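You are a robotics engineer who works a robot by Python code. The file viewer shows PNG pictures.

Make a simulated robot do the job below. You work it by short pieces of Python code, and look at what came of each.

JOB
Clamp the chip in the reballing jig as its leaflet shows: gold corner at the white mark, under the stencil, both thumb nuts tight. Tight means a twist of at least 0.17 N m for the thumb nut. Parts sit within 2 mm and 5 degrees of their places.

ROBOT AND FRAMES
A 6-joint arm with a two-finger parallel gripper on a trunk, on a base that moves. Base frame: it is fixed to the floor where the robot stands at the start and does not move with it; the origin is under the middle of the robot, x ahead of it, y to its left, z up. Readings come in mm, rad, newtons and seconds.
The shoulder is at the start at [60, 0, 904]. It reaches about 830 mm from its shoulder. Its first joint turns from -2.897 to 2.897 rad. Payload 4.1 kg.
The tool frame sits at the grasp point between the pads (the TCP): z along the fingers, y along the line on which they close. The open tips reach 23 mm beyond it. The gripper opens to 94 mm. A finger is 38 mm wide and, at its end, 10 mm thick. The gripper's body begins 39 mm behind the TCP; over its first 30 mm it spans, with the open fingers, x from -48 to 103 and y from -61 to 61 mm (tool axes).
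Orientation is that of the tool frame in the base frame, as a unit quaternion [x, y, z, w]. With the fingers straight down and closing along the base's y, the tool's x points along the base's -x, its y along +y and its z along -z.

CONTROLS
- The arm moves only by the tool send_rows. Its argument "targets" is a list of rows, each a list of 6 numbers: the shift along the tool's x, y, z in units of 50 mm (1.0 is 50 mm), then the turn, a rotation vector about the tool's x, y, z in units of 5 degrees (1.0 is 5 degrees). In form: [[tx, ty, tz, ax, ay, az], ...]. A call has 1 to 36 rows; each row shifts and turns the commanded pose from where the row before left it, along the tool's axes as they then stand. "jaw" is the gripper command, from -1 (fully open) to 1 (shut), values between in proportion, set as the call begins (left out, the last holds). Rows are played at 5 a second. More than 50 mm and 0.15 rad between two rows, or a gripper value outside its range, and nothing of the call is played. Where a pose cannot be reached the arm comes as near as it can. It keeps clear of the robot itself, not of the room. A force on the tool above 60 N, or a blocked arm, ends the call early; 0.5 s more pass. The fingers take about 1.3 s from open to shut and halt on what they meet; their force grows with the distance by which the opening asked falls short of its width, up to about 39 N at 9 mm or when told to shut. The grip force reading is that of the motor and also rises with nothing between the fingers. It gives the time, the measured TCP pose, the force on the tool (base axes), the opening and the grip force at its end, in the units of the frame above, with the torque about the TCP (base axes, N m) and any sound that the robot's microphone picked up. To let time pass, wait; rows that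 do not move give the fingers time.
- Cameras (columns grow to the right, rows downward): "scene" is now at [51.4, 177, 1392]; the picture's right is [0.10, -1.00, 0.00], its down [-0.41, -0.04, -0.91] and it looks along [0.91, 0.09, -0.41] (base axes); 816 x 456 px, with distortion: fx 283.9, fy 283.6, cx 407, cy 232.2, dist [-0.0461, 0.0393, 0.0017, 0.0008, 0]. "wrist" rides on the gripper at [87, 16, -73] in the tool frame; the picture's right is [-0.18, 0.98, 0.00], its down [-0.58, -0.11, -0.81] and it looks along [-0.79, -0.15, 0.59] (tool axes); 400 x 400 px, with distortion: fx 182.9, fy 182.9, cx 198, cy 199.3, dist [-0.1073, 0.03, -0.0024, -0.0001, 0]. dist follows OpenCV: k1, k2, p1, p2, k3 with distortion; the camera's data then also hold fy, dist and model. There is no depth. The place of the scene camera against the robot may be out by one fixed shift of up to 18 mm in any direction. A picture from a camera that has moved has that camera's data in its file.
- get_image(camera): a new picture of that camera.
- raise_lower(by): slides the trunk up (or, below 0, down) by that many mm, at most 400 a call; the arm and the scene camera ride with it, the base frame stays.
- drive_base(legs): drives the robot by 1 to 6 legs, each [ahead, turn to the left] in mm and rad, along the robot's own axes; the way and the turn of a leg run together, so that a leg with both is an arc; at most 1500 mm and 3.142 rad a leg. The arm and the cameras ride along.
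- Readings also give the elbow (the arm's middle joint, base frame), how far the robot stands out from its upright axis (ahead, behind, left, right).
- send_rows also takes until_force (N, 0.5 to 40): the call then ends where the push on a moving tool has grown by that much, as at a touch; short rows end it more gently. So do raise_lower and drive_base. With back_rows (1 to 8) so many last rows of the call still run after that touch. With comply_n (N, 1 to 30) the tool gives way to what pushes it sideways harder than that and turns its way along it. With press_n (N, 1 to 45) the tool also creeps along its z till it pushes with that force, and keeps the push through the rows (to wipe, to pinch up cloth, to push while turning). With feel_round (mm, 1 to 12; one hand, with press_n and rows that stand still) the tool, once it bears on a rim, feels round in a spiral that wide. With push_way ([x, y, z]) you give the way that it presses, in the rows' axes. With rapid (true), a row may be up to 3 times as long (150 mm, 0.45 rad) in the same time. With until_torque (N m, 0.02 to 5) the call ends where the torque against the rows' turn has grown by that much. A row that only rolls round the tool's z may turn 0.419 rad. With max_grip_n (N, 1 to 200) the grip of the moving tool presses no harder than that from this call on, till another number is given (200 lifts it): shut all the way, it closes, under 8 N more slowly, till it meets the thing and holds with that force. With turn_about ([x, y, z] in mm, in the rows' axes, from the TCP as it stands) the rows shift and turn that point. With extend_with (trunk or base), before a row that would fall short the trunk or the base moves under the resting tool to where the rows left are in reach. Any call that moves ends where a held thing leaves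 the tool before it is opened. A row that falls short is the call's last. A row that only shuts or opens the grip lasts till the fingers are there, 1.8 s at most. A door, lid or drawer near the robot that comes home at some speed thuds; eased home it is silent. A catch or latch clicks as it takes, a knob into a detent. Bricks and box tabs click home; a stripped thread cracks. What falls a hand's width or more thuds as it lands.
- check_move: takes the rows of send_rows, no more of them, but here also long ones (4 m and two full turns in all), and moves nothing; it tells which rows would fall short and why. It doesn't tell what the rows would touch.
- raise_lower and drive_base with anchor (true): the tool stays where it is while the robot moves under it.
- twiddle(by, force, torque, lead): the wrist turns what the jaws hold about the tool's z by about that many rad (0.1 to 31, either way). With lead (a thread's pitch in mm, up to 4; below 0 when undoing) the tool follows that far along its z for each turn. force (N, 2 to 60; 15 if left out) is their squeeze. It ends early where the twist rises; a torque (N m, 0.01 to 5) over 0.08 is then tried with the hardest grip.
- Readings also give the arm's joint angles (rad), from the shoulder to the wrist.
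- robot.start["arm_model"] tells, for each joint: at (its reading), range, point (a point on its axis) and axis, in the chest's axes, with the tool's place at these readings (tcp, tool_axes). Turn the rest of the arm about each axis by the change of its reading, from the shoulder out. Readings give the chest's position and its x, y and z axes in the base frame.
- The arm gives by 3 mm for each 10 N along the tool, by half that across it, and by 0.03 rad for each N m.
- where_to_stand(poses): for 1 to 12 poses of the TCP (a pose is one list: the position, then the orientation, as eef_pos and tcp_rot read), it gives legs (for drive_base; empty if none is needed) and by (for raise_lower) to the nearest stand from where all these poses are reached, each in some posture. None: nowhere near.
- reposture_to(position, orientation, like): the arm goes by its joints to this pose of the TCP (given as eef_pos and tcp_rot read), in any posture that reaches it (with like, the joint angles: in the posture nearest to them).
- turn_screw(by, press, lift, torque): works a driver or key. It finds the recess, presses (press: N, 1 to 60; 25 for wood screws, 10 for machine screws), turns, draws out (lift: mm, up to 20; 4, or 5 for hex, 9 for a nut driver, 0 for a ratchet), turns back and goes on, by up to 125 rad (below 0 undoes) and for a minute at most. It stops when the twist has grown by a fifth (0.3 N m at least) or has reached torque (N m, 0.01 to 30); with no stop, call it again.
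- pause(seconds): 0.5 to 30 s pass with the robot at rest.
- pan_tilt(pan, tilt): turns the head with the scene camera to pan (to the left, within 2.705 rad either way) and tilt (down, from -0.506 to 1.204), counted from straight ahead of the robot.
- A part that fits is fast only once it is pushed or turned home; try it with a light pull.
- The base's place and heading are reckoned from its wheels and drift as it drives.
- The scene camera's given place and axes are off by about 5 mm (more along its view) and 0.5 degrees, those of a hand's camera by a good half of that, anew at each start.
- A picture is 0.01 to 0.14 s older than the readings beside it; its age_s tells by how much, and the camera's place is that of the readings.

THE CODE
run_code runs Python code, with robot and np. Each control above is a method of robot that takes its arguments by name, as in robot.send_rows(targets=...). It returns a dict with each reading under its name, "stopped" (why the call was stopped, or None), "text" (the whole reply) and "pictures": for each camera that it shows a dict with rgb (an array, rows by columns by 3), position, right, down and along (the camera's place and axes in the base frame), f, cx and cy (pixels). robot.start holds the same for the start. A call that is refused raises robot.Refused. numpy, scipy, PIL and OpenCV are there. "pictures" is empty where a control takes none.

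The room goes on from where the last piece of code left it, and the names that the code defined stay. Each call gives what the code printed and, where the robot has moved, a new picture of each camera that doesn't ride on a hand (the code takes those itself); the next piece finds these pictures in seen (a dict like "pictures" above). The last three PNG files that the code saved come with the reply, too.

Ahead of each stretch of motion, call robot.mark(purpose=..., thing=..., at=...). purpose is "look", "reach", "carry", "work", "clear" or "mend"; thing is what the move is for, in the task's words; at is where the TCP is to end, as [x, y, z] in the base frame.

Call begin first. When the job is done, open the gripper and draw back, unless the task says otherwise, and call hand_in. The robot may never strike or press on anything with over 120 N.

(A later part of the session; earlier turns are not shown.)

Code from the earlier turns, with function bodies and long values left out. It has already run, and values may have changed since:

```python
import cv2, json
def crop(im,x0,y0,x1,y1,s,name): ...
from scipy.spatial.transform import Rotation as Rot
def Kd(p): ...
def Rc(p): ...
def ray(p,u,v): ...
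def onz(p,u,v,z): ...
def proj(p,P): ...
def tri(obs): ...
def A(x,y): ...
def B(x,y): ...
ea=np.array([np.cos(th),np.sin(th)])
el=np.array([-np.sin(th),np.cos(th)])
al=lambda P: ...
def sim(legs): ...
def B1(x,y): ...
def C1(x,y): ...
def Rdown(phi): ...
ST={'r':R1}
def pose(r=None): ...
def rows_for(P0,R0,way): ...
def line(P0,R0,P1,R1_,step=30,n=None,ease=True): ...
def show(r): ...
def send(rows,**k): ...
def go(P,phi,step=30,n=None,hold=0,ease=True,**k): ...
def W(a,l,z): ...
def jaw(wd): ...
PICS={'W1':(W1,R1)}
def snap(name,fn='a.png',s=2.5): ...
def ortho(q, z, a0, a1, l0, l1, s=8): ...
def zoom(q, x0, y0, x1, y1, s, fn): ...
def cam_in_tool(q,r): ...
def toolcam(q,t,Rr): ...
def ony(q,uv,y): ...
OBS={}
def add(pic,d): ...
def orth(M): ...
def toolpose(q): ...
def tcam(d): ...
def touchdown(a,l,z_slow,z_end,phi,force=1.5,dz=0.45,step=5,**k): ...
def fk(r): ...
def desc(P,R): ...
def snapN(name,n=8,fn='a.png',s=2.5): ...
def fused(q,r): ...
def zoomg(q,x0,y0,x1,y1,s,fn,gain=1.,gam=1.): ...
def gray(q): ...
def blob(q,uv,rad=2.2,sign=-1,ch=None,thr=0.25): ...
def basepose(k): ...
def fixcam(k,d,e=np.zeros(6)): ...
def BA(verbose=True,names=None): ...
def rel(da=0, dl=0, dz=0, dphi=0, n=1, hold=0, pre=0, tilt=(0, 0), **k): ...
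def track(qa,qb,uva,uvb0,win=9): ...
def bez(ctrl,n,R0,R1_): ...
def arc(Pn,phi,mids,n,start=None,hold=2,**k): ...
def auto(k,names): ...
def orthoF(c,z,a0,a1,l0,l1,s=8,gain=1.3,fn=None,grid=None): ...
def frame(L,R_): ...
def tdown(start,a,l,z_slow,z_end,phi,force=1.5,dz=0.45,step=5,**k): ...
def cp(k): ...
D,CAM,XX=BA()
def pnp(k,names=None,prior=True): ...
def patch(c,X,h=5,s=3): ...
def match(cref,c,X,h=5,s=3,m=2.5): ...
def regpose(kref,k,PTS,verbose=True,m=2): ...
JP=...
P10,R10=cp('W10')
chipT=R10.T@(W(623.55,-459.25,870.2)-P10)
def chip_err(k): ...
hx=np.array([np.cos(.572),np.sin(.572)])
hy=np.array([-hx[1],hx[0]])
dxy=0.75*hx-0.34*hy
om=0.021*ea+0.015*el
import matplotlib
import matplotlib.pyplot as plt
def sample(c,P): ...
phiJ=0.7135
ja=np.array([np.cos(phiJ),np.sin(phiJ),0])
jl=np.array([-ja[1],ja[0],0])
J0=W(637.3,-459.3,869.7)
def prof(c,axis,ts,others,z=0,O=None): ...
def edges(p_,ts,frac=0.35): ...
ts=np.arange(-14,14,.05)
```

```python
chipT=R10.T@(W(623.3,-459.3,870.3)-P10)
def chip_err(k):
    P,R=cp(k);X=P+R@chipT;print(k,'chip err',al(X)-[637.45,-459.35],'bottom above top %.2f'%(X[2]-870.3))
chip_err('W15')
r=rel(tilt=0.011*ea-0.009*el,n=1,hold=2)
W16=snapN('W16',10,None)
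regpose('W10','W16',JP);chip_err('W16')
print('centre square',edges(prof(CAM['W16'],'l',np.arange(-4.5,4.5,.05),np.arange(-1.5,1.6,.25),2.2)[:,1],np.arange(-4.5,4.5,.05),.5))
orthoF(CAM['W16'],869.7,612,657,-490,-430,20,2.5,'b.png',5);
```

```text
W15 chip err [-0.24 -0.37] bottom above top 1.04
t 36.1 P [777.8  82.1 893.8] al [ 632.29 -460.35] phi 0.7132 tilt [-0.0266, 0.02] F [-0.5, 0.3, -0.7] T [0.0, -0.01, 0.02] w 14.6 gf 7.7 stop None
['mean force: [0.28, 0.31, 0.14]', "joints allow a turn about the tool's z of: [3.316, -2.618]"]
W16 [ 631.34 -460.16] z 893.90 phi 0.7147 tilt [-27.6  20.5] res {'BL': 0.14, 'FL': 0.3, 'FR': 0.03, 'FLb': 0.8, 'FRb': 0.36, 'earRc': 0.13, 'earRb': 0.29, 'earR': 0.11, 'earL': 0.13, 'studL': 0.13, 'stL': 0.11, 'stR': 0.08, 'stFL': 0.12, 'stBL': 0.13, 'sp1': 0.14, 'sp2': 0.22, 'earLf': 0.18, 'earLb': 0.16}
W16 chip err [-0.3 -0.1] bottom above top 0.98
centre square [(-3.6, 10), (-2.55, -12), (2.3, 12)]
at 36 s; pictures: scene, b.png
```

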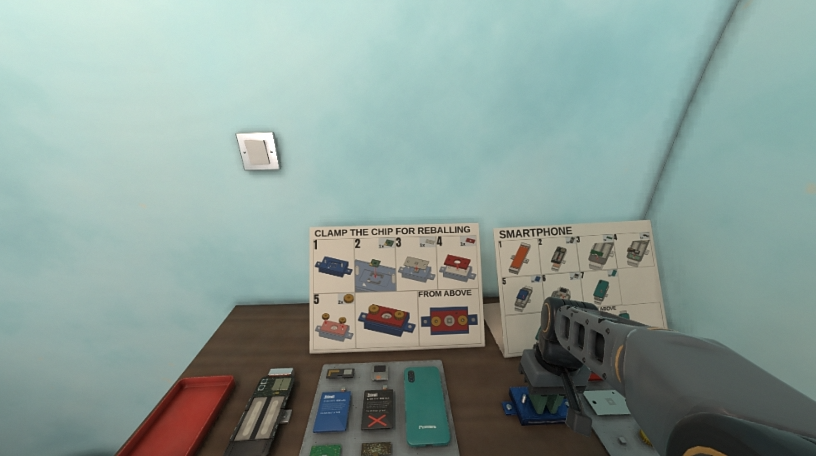

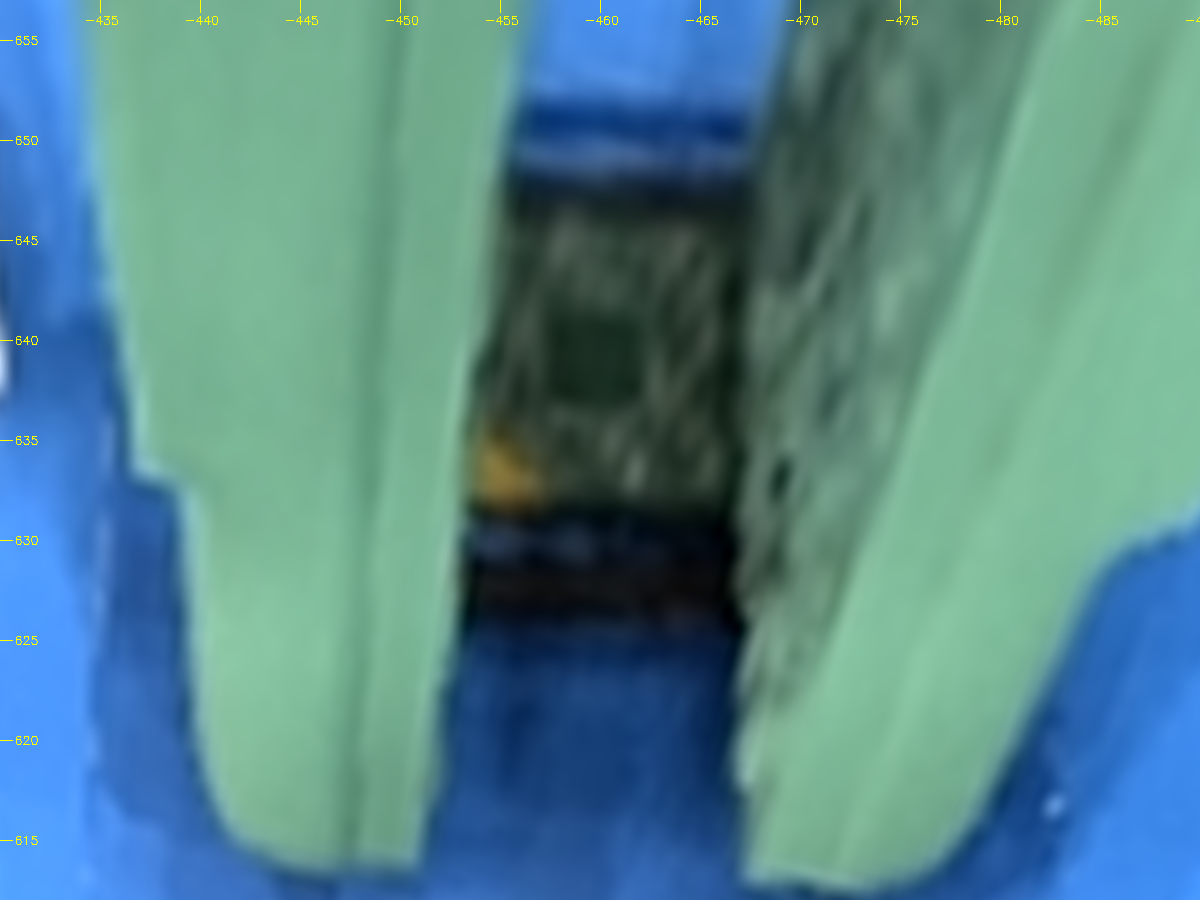

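```python
robot.mark(purpose='clear',thing='chip',at=[float(x) for x in W(631.3,-460.1,893.9)])
r=send([[0.]*6]*3,jaw=jaw(22))
W17=snapN('W17',10,None)
regpose('W10','W17',JP)
Z17c=zoomg(W17,165,200,240,275,13,'a.png',2,0.9)
orthoF(CAM['W17'],869.7,612,657,-490,-430,20,2.2,'b.png',5);
```

```text
t 37.3 P [777.7  82.1 893.7] al [ 632.22 -460.28] phi 0.7132 tilt [-0.0266, 0.02] F [-1.7, 0.2, 0.2] T [-0.01, 0.02, 0.02] w 22.4 gf 0.0 stop None
['mean force: [0.02, 0.24, 0.32]', "joints allow a turn about the tool's z of: [3.316, -2.618]"]
W17 [ 631.35 -460.2 ] z 893.83 phi 0.7147 tilt [-27.6  20.9] res {'BL': 0.11, 'FL': 0.31, 'FR': 0.01, 'FLb': 0.75, 'FRb': 0.35, 'earRc': 0.08, 'earRb': 0.35, 'earR': 0.09, 'earL': 0.11, 'studL': 0.13, 'stL': 0.07, 'stR': 0.06, 'stFL': 0.17, 'stBL': 0.1, 'sp1': 0.13, 'sp2': 0.24, 'earLf': 0.18, 'earLb': 0.14}
at 37 s; pictures: scene, a.png, b.png
```

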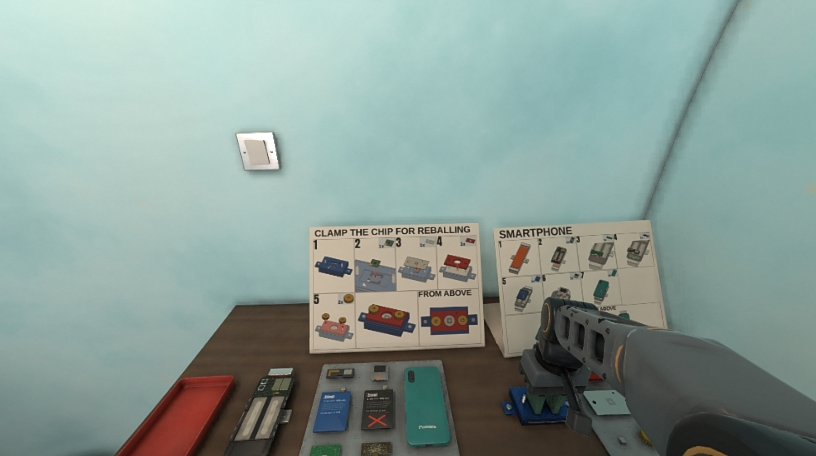

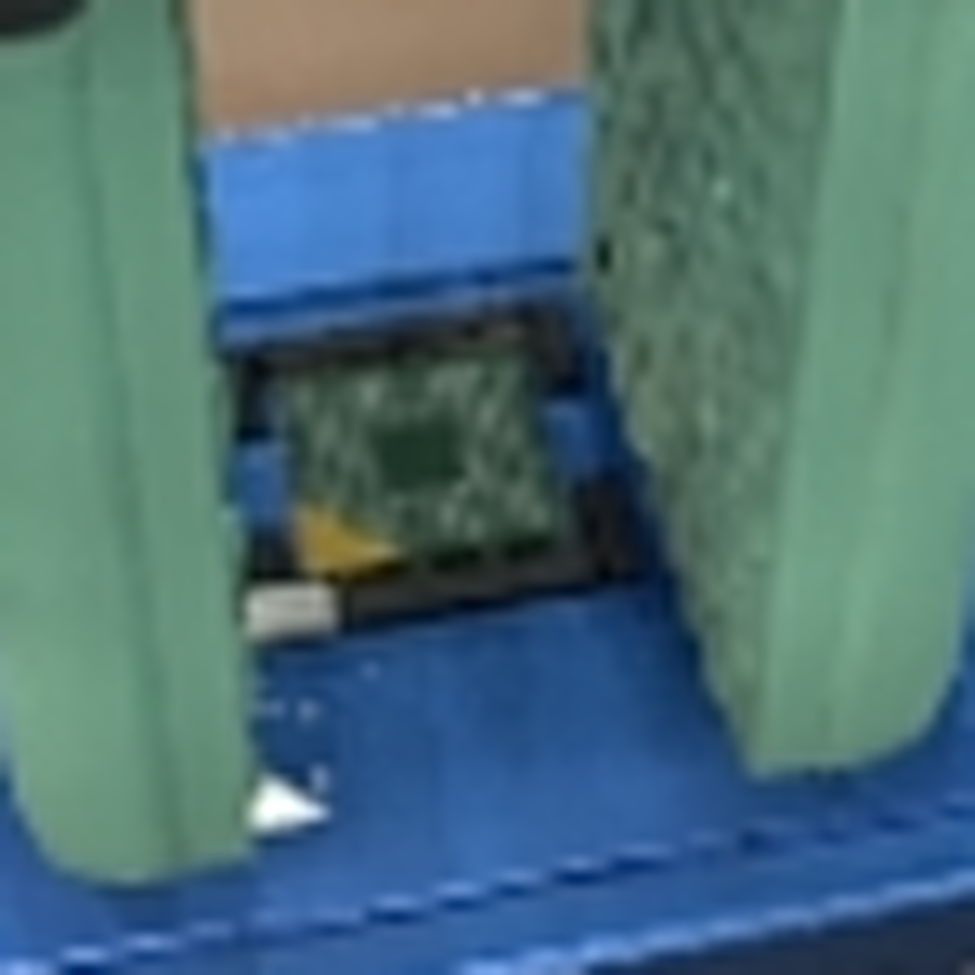

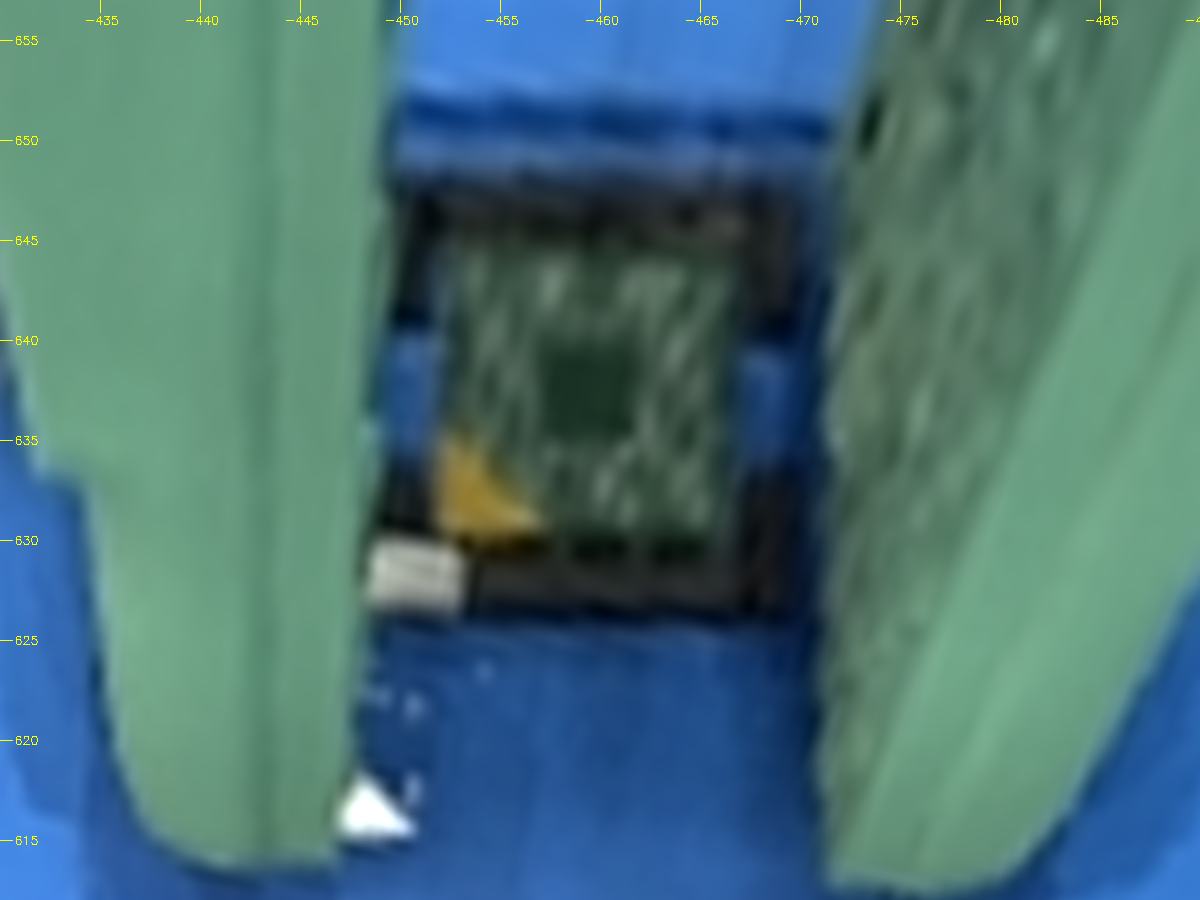

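```python
robot.mark(purpose='clear',thing='chip',at=[float(x) for x in W(640,-470,930)])
P0,R0=cp('W17')
r=arc(W(640,-470,930),0.720,[P0+[0,0,28]],5,start=(P0,R0),hold=1)
W18=snapN('W18',8,'a.png')
auto('W18',['wtri','wdot','stL','stR','stP','earL','earR','sp1','sp2','rdL']);pnp('W18')
orthoF(CAM['W18'],869.7,612,657,-490,-430,20,1.5,'b.png',5)
orthoF(CAM['W18'],861.1,595,740,-660,-540,7,1.3,'c.png',10);
```

```text
t 38.7 P [791.4  81.5 931. ] al [ 641.98 -469.91] phi 0.7239 tilt [-0.0052, 0.0023] F [0.6, -1.5, 0.0] T [0.03, -0.01, -0.04] w 22.4 gf 0.0 stop None
["joints allow a turn about the tool's z of: [3.142, -2.618]"]
wtri [-1.08  1.12]
wdot [-0.91  1.4 ]
stL [-0.58  0.83]
stR [-0.33  0.72]
stP [-0.37  0.79]
earL [-0.77  0.72]
earR [-1.04  0.69]
sp1 [-0.81  1.13]
sp2 [-0.83  1.26]
rdL [-0.31  0.5 ]
W18 [ 640.79 -468.67] z 930.97 phi 0.7226 tilt [-4.1  2.4] res {'stL': 0.01, 'stR': 0.07, 'rdL': 0.13, 'wdot': 0.47, 'wtri': 0.13, 'earR': 0.34, 'sp2': 0.04, 'sp1': 0.07, 'stP': 0.1, 'earL': 0.1}
at 39 s; pictures: scene, a.png, b.png, c.png
```

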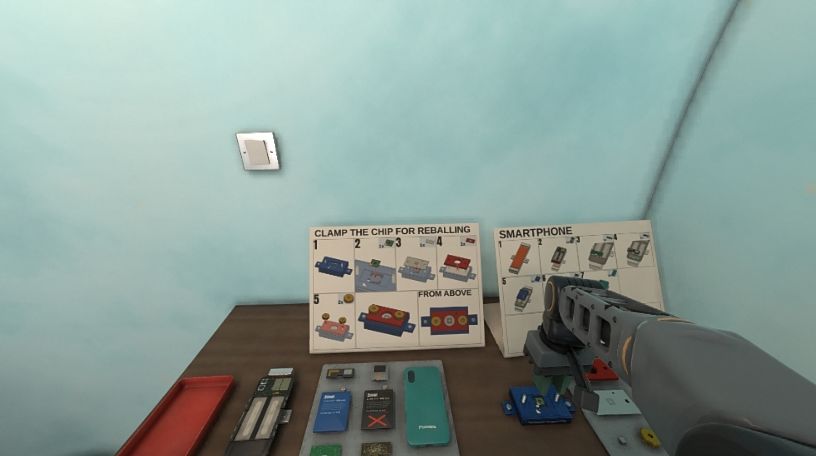

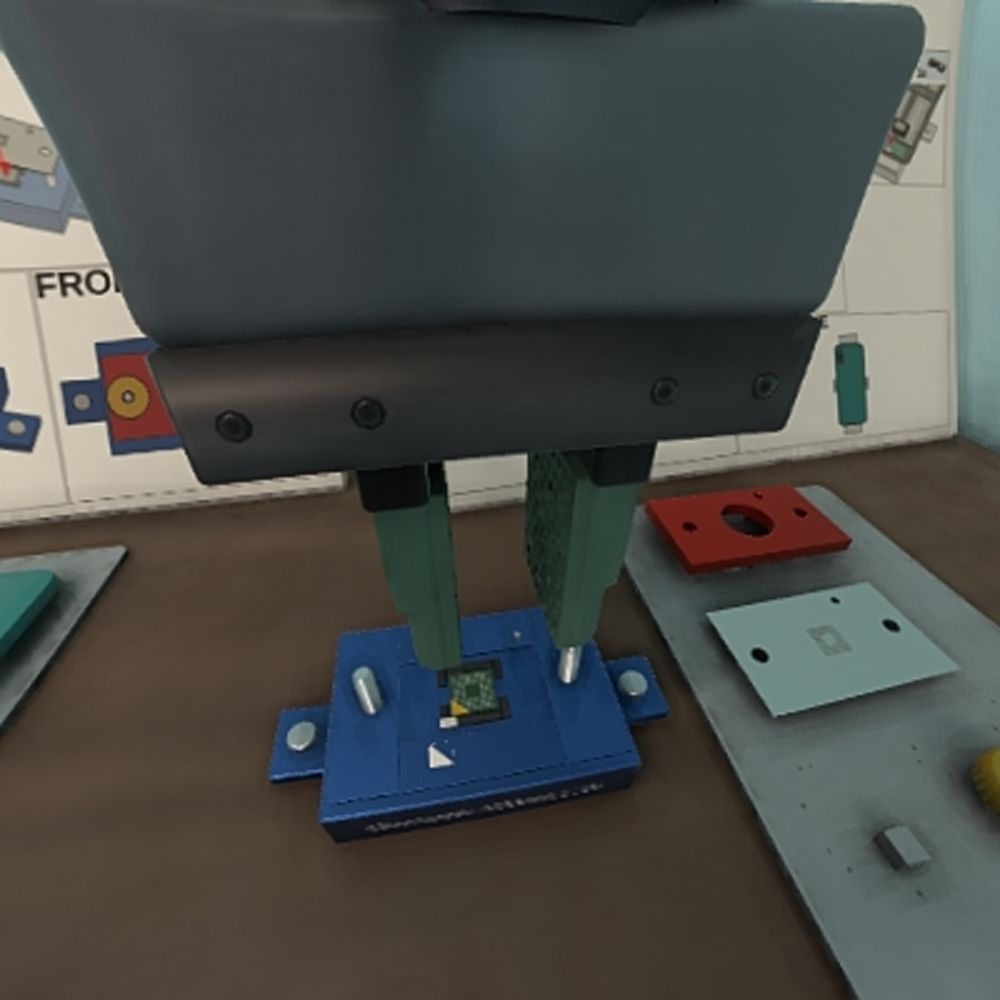

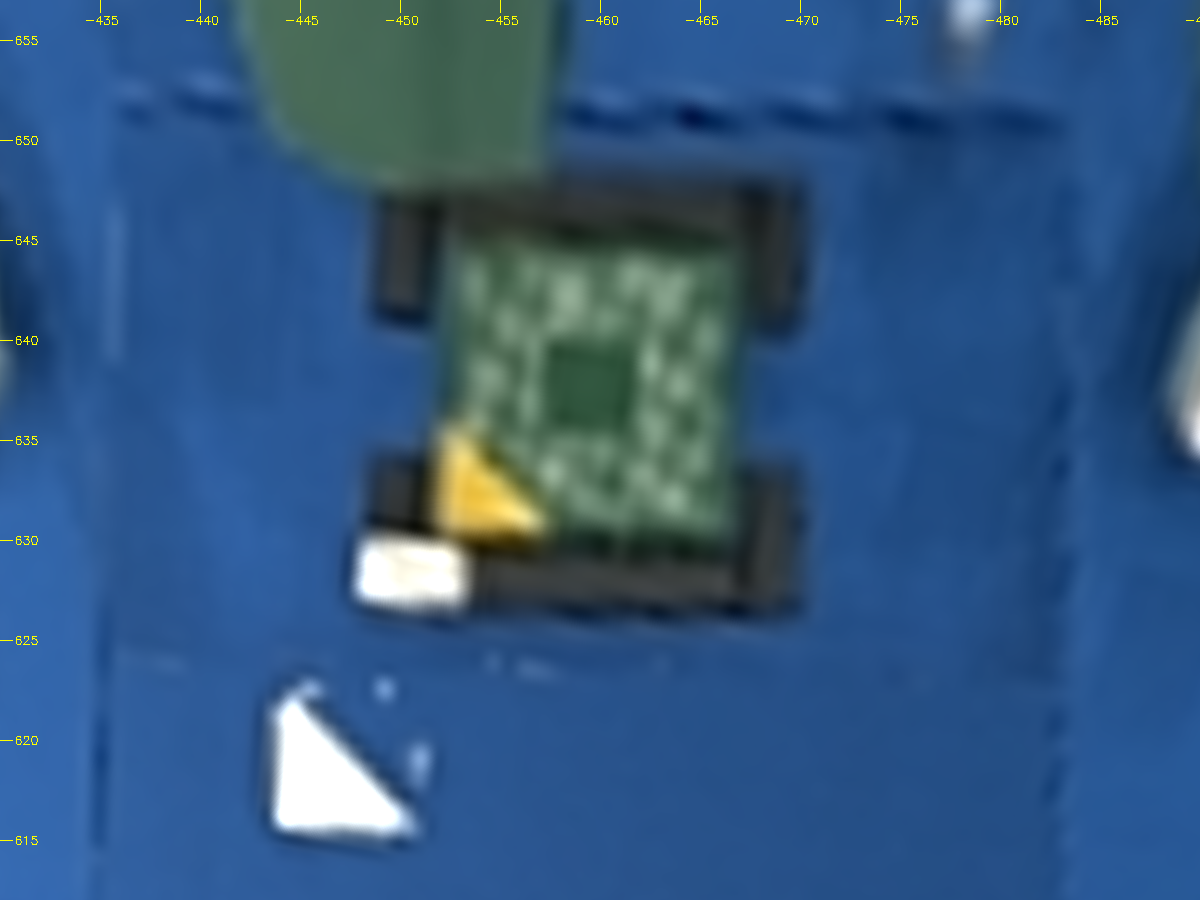

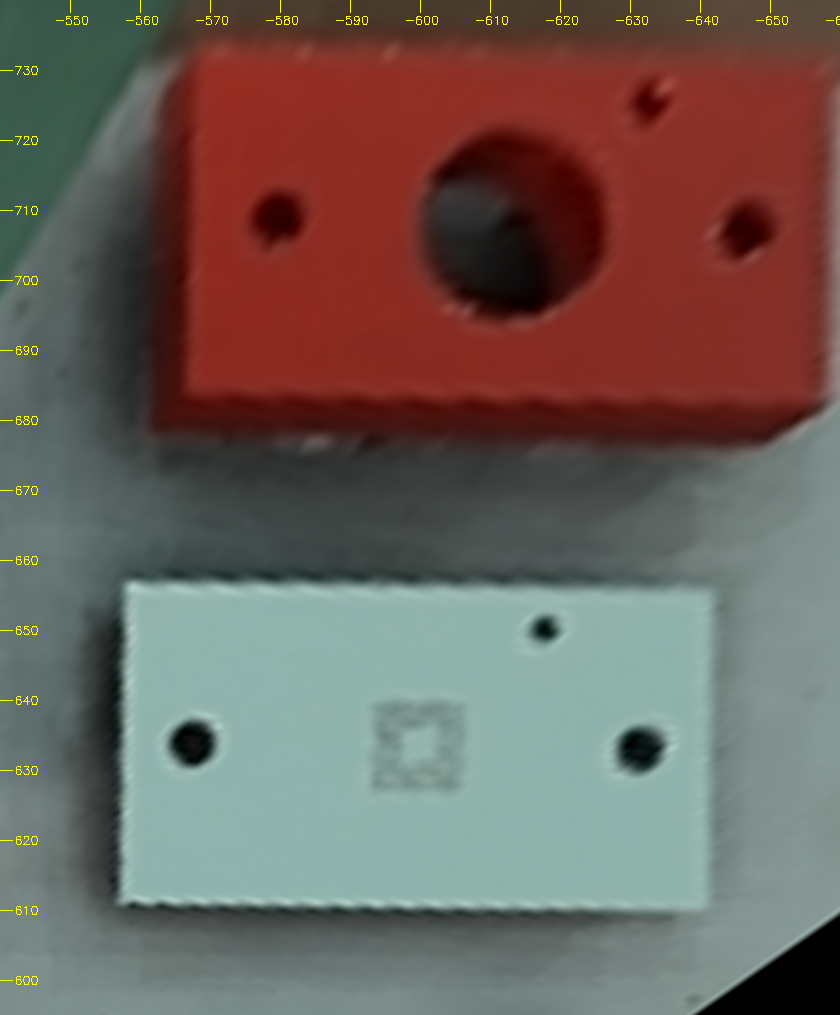

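```python
sc,sa,sl=frame(XX['stL'],XX['stR']);phiS=np.arctan2(sa[1],sa[0]);print(al(sc),phiS)
T=np.array([*sc,882.2])
robot.mark(purpose='reach',thing='stencil',at=[float(x) for x in T])
P0,R0=cp('W18')
way=bez([P0,W(636,-540,940),T+[0,0,70],T+[0,0,16]],9,R0,Rdown(phiS))+[(T+[0,0,z],Rdown(phiS)) for z in(9,4,1,0)]
r=send(rows_for(P0,R0,way)+[[0.]*6]*1,jaw=-1.0)
W19=snapN('W19',8,'a.png')
auto('W19',['stL','stR','stP']);
Z19=zoomg(W19,100,185,330,300,5,'b.png',1.2)
print(desc(*basepose('W19')))
```

```text
[ 633.33 -599.51] 0.7227558742539346
t 41.6 P [873.7 -22.8 882.2] al [ 633.16 -602.48] phi 0.7257 tilt [0.0063, 0.0003] F [-0.5, 0.0, -0.1] T [-0.01, -0.04, 0.0] w 93.7 gf 0.1 stop None
["joints allow a turn about the tool's z of: [3.491, -2.269]"]
stL [-1.03  1.29]
stR [-0.51  1.12]
stP [-0.7   0.95]
[ 633.37 -602.18] z 882.39 phi 0.7247 tilt [ 7.5 -1.1]
at 42 s; pictures: scene, a.png, b.png
```

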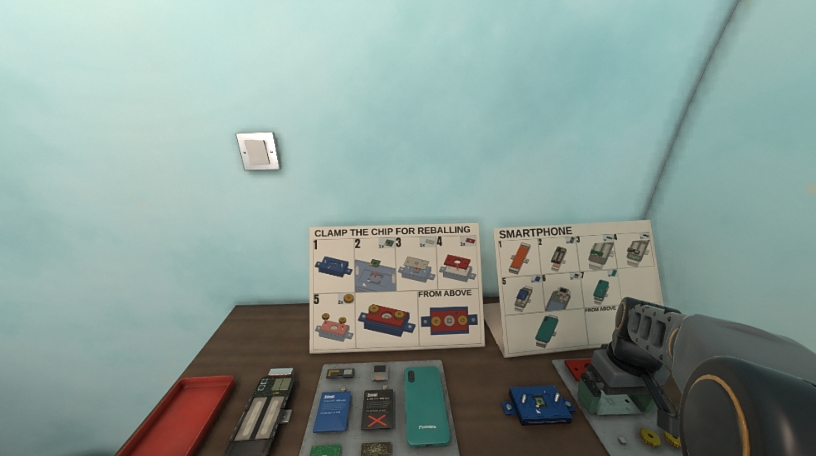

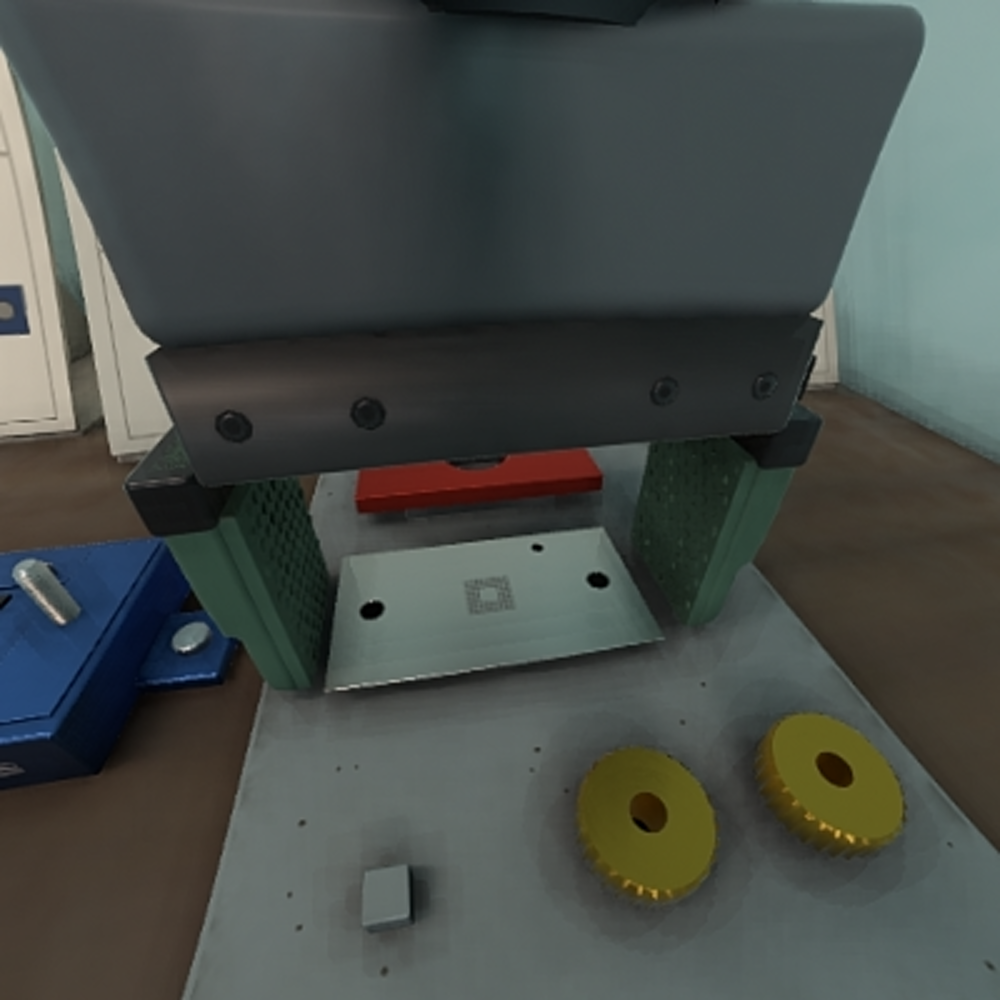

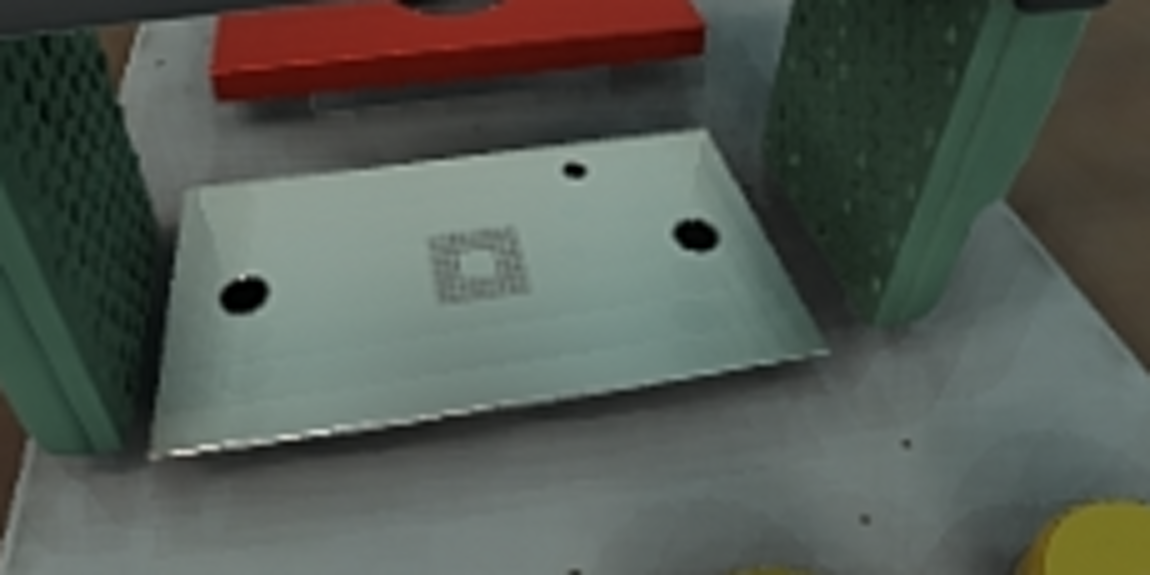

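```python
auto('W19',['sp1','sp2','sp4','earR'])
c=fixcam('W19',D)
for n in('nutL','nutR'): OBS[n]['W19']=blob(W19,proj(c,XX[n])[0],10,-1,(0,1,0),0.3)
pnp('W19')
P,R=cp('W19')
for n in('stL','stR'): print(n,R.T@(XX[n]-P))
Z19n=zoomg(W19,220,275,375,375,7,'a.png',1.5)
Z19s=zoomg(W19,0,210,100,290,10,'b.png',1.3)
```

```text
sp1 [-1.96  2.68]
sp2 [-2.23  3.2 ]
sp4 [-1.35  2.  ]
earR [-0.88  0.31]
W19 [ 632.41 -601.53] z 882.37 phi 0.7233 tilt [ 7.2 -1.1] res {'nutL': 0.08, 'nutR': 0.13, 'stL': 0.11, 'stR': 0.14, 'earR': 0.81, 'sp2': 0.13, 'sp4': 0.1, 'sp1': 0.08, 'stP': 0.23}
stL [-0.81 34.15 21.08]
stR [ -0.77 -29.86  21.44]
at 42 s; pictures: a.png, b.png
```

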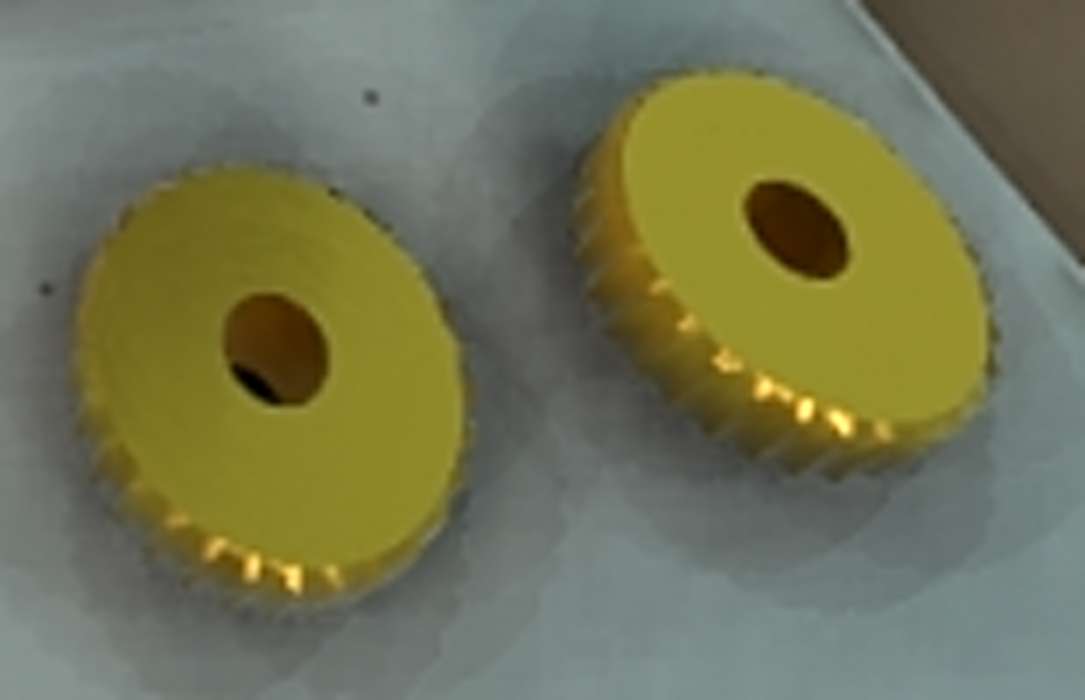

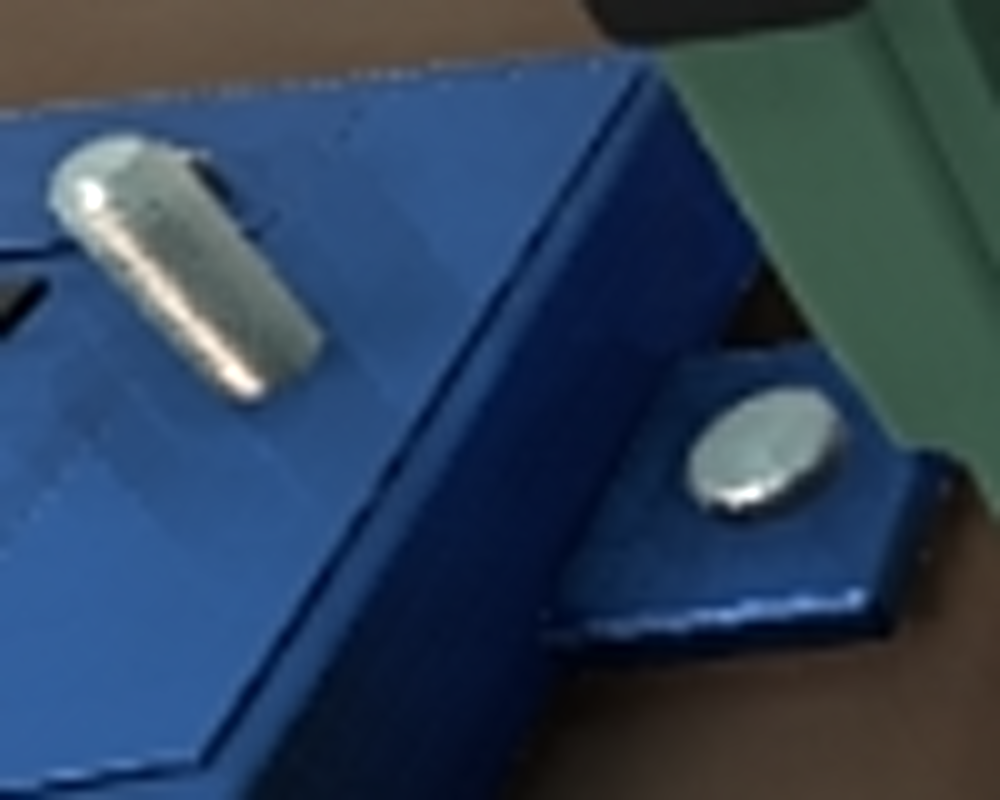

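```python
P0,R0=cp('W19')
r=send(rows_for(P0,R0,[(P0+np.array([*(2.0*el),0]),R0)])+[[0.]*6]*5,jaw=1.0,max_grip_n=7)
W20=snapN('W20',8,'a.png')
auto('W20',['sp1','sp2','sp4'])
c=fixcam('W20',D)
for n in('nutL','nutR'): OBS[n]['W20']=blob(W20,proj(c,XX[n])[0],10,-1,(0,1,0),0.3)
pnp('W20')
def stencil_in_tool(k,z0=861.1,zt=None):
    q=PICS[k][0];c=tcam(D);out=[]
    for y in(32,-32):
        g=proj(c,[-0.8,y,21.3])[0];uv=blob(q,g,6.5)
        out.append(uv)
    A_=[onz(c,*uv,21.3) for uv in out];d=np.linalg.norm(A_[0]-A_[1]);print('holes',A_,d)
    return out,A_
uvS,hS=stencil_in_tool('W20')
P,R=cp('W20');print([R.T@(onz(CAM['W20'],*uv,861.1)-P) for uv in uvS])
```

```text
t 43.5 P [872.2 -20.3 881.8] al [ 633.72 -599.62] phi 0.7213 tilt [0.007, -0.0016] F [-0.1, -0.1, 0.2] T [-0.03, 0.0, 0.01] w 83.2 gf 14.5 stop None
['mean force: [-0.02, 0.0, 0.22]', "joints allow a turn about the tool's z of: [3.491, -2.269]"]
sp1 [0.17 0.61]
sp2 [0.12 0.86]
sp4 [0.48 0.34]
W20 [ 633.23 -599.89] z 881.83 phi 0.7224 tilt [ 7.1 -2.4] res {'nutL': 0.07, 'nutR': 0.06, 'sp2': 0.11, 'sp4': 0.12, 'sp1': 0.08}
holes [array([-0.63, 32.29, 21.3 ]), array([ -0.29, -32.12,  21.3 ])] 64.41895939915175
[array([ 0.07, 32.15, 20.52]), array([  0.03, -31.95,  20.94])]
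at 43 s; pictures: scene, a.png
```

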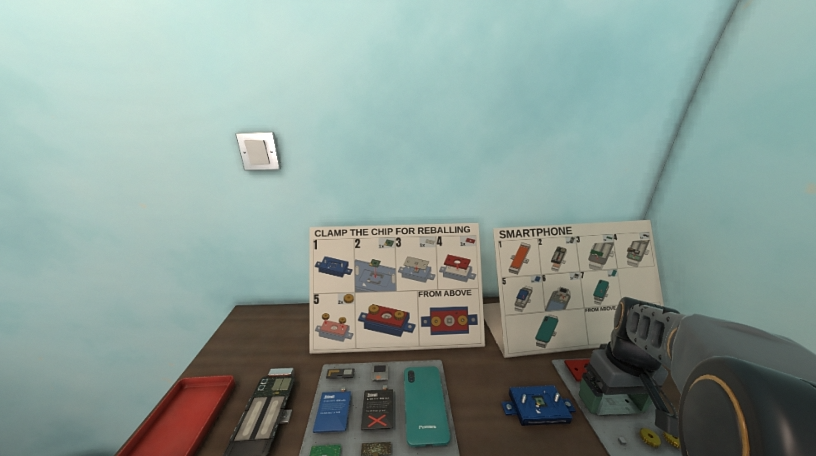

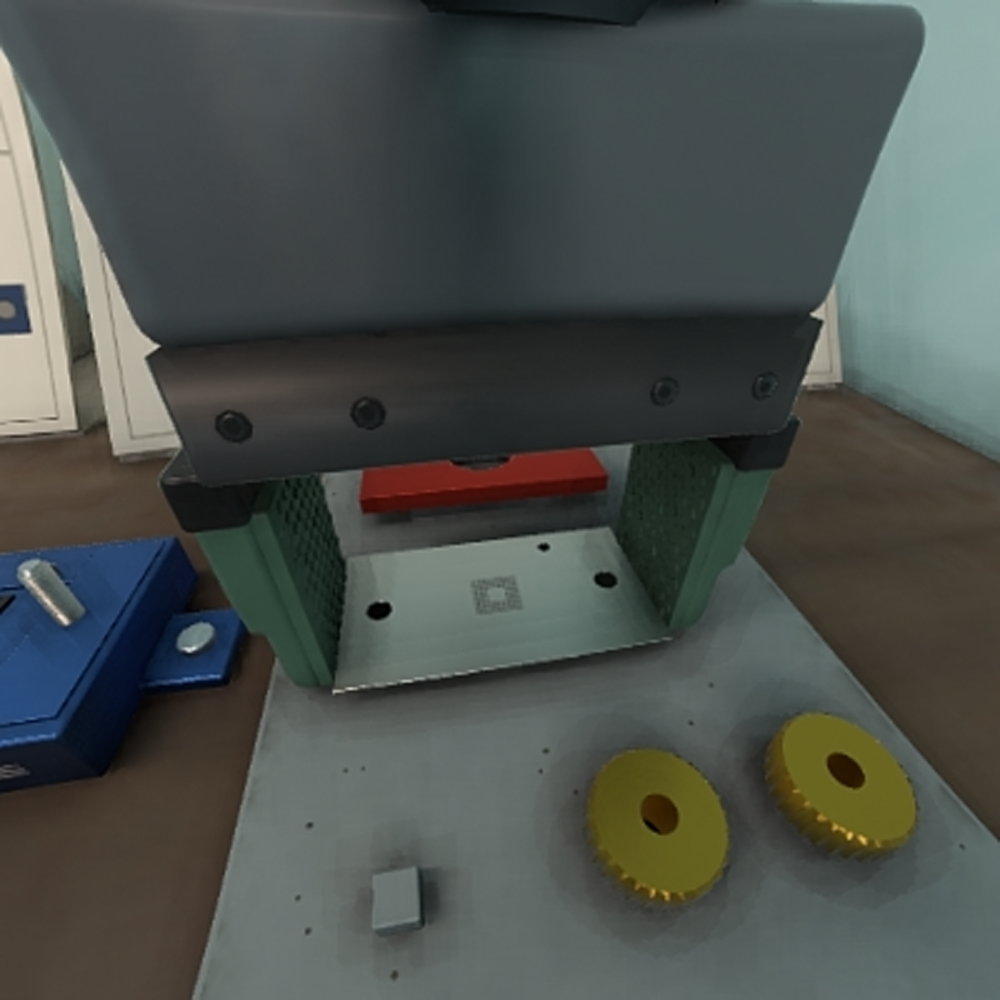

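```python
P0,R0=cp('W20');P0=W(632.9,-599.75,882.0)
JCa,JCl=637.3,-459.45
Rt=Rot.from_rotvec([0,0,0.714-0.7228]).as_matrix()@R0
holeT=np.array([0.04,0.05,20.7])
T=W(JCa,JCl,894)-Rt@holeT;print(al(T),T[2])
robot.mark(purpose='carry',thing='stencil',at=[float(x) for x in T-[0,0,22]])
way=bez([P0,P0+[0,0,55],T+np.array([*(-50*el),22]),T+[0,0,16],T],12,R0,Rt)
print([(round(al(p_)[1]),round(p_[2])) for p_,_ in way])
r=send(rows_for(P0,R0,way)+[[0.]*6]*1)
W21=snapN('W21',8,'a.png')
uvS,hS=stencil_in_tool('W21')
```

```text
[ 637.26 -459.36] 914.6998922117912
[(-599, 891), (-594, 902), (-584, 913), (-567, 922), (-545, 928), (-522, 930), (-500, 930), (-482, 928), (-470, 925), (-463, 921), (-460, 917), (-459, 915)]
t 46.2 P [782.3  88.1 915.9] al [ 639.65 -458.91] phi 0.7131 tilt [0.007, -0.0017] F [-0.5, 0.3, 0.0] T [0.02, -0.01, -0.02] w 83.7 gf 8.2 stop None
["joints allow a turn about the tool's z of: [3.142, -2.618]"]
holes [array([-0.63, 32.27, 21.3 ]), array([ -0.23, -32.12,  21.3 ])] 64.39869601425163
at 46 s; pictures: scene, a.png
```

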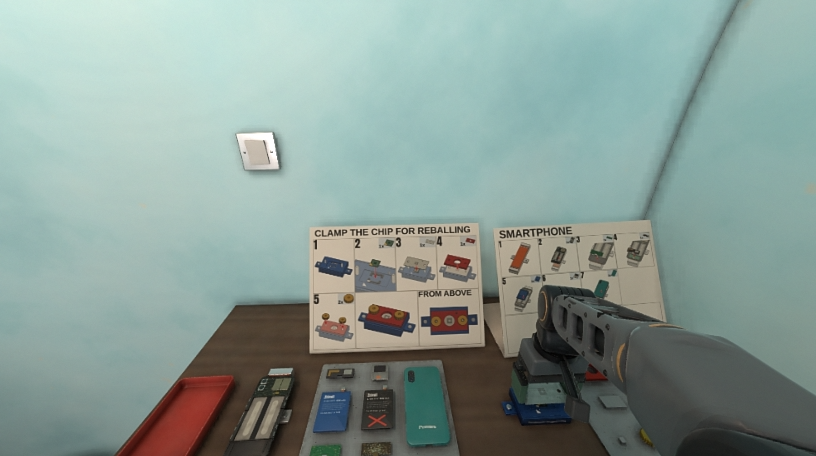

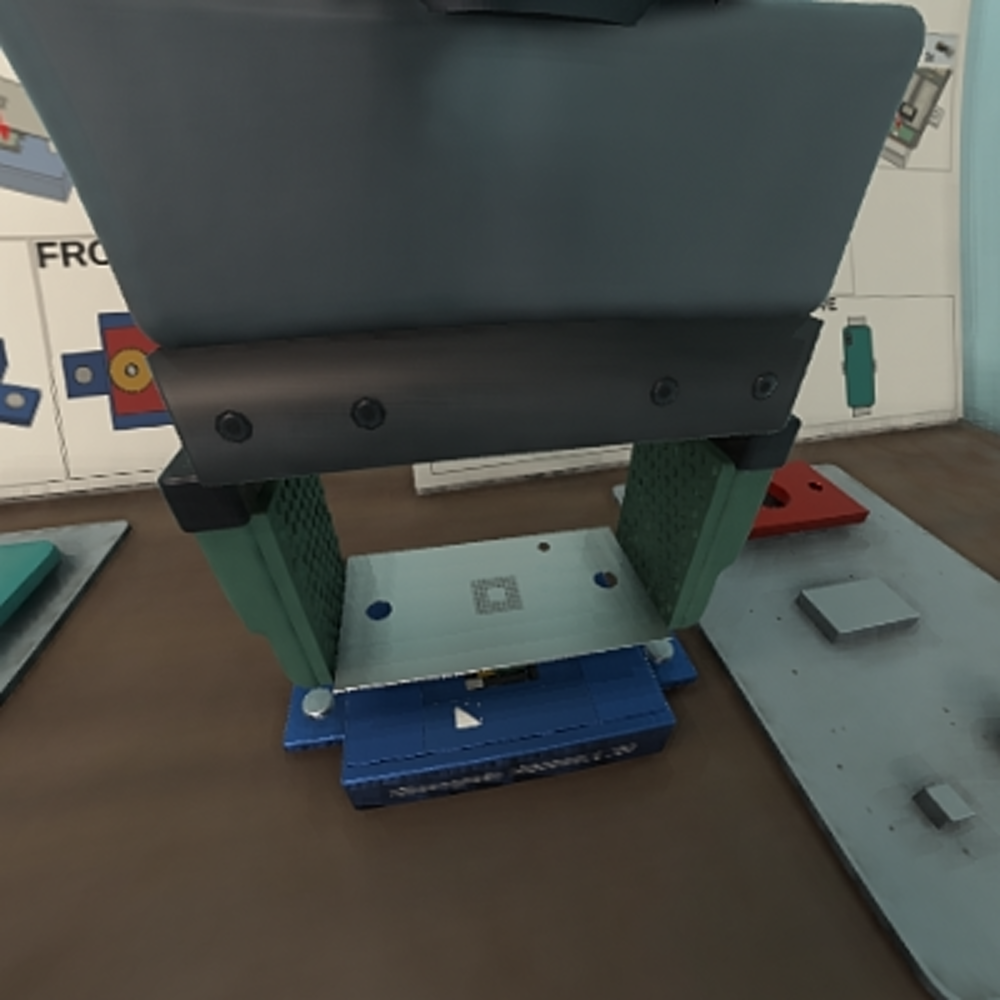

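```python
JP2={n:JP[n] for n in('FL','FR','FLb','FRb','earRc','earL','earLf','sp1','sp2')}
JP2['wtri']=(XX['wtri'],6);JP2['sp4']=(XX['sp4'],3)
JP2['riser']=(W(570.5,-570.5,860.2),7)
def hole_err(k,hT=holeT,ztop=888):
    P,R=cp(k);X=P+R@hT;print(k,'centre err',al(X)-[JCa,JCl],'z %.2f'%X[2])
for ref in('W18','W7'):
    CAM.pop('W21',None);regpose(ref,'W21',JP2,m=3);hole_err('W21')
print(desc(*basepose('W21')))
```

```text
W21 [ 637.75 -459.23] z 916.71 phi 0.7112 tilt [ 7.  -1.8] res {'FL': 0.37, 'FR': 0.33, 'FLb': 0.61, 'FRb': 0.43, 'earRc': 0.09, 'earL': 0.07, 'earLf': 0.18, 'sp1': 0.06, 'sp2': 0.19, 'wtri': 0.07, 'sp4': 0.06, 'riser': 0.02}
W21 centre err [0.49 0.15] z 896.01
W21 [ 637.69 -459.15] z 916.77 phi 0.7117 tilt [ 7.4 -1.8] res {'FL': 0.04, 'FR': 0.06, 'FLb': 0.12, 'FRb': 0.3, 'earRc': 0.13, 'earL': 0.08, 'earLf': 0.08, 'sp1': 0.04, 'sp2': 0.15, 'wtri': 0.07, 'riser': 0.03}
W21 centre err [0.44 0.22] z 896.07
[ 638.69 -459.15] z 916.59 phi 0.7135 tilt [ 7.5 -1.2]
at 46 s; pictures: none, as the robot has not moved
```

```python
P0,R0=cp('W21')
dd=np.array([*(-0.45*ea-0.2*el),0])
zs=[913.5,911.5,910.3,909.3,908.3,907.3,906.3,905,903,901,899,897.5,896.5,895.5,894.5,893.7,893,892.4,891.8,891.2,890.6,890]
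way=[(np.array([*(P0+dd)[:2],z]),R0) for z in zs]
r=send(rows_for(P0,R0,way),until_force=3)
r=robot.pause(seconds=0.5);ST['r']=r;show(r)
W22=snapN('W22',8,'a.png')
Z22=zoomg(W22,100,190,300,310,6,'b.png',1.2)
print(desc(*basepose('W22')))
```

```text
t 50.4 P [781.   86.2 894.3] al [ 637.41 -459.45] phi 0.7131 tilt [0.0044, -0.0005] F [0.0, -0.7, 0.6] T [-0.02, 0.05, -0.01] w 83.7 gf 7.5 stop stopped in row 18: the force on the tool changed by as much as was asked; the commanded pose now lies on the row's line, as far along as the tool got
["joints allow a turn about the tool's z of: [3.142, -2.618]", "stopped in row 18: the force on the tool changed by as much as was asked; the commanded pose now lies on the row's line, as far along as the tool got"]
t 50.9 P [780.8  86.1 894.4] al [ 637.2  -459.39] phi 0.7150 tilt [0.0075, 0.0028] F [2.2, -0.2, 0.7] T [0.04, -0.02, -0.03] w 83.7 gf 8.5 stop None
['mean force: [0.94, 0.63, 0.33]']
[ 637.42 -459.06] z 893.45 phi 0.7150 tilt [8.1 1.5]
at 51 s; pictures: scene, a.png, b.png
```

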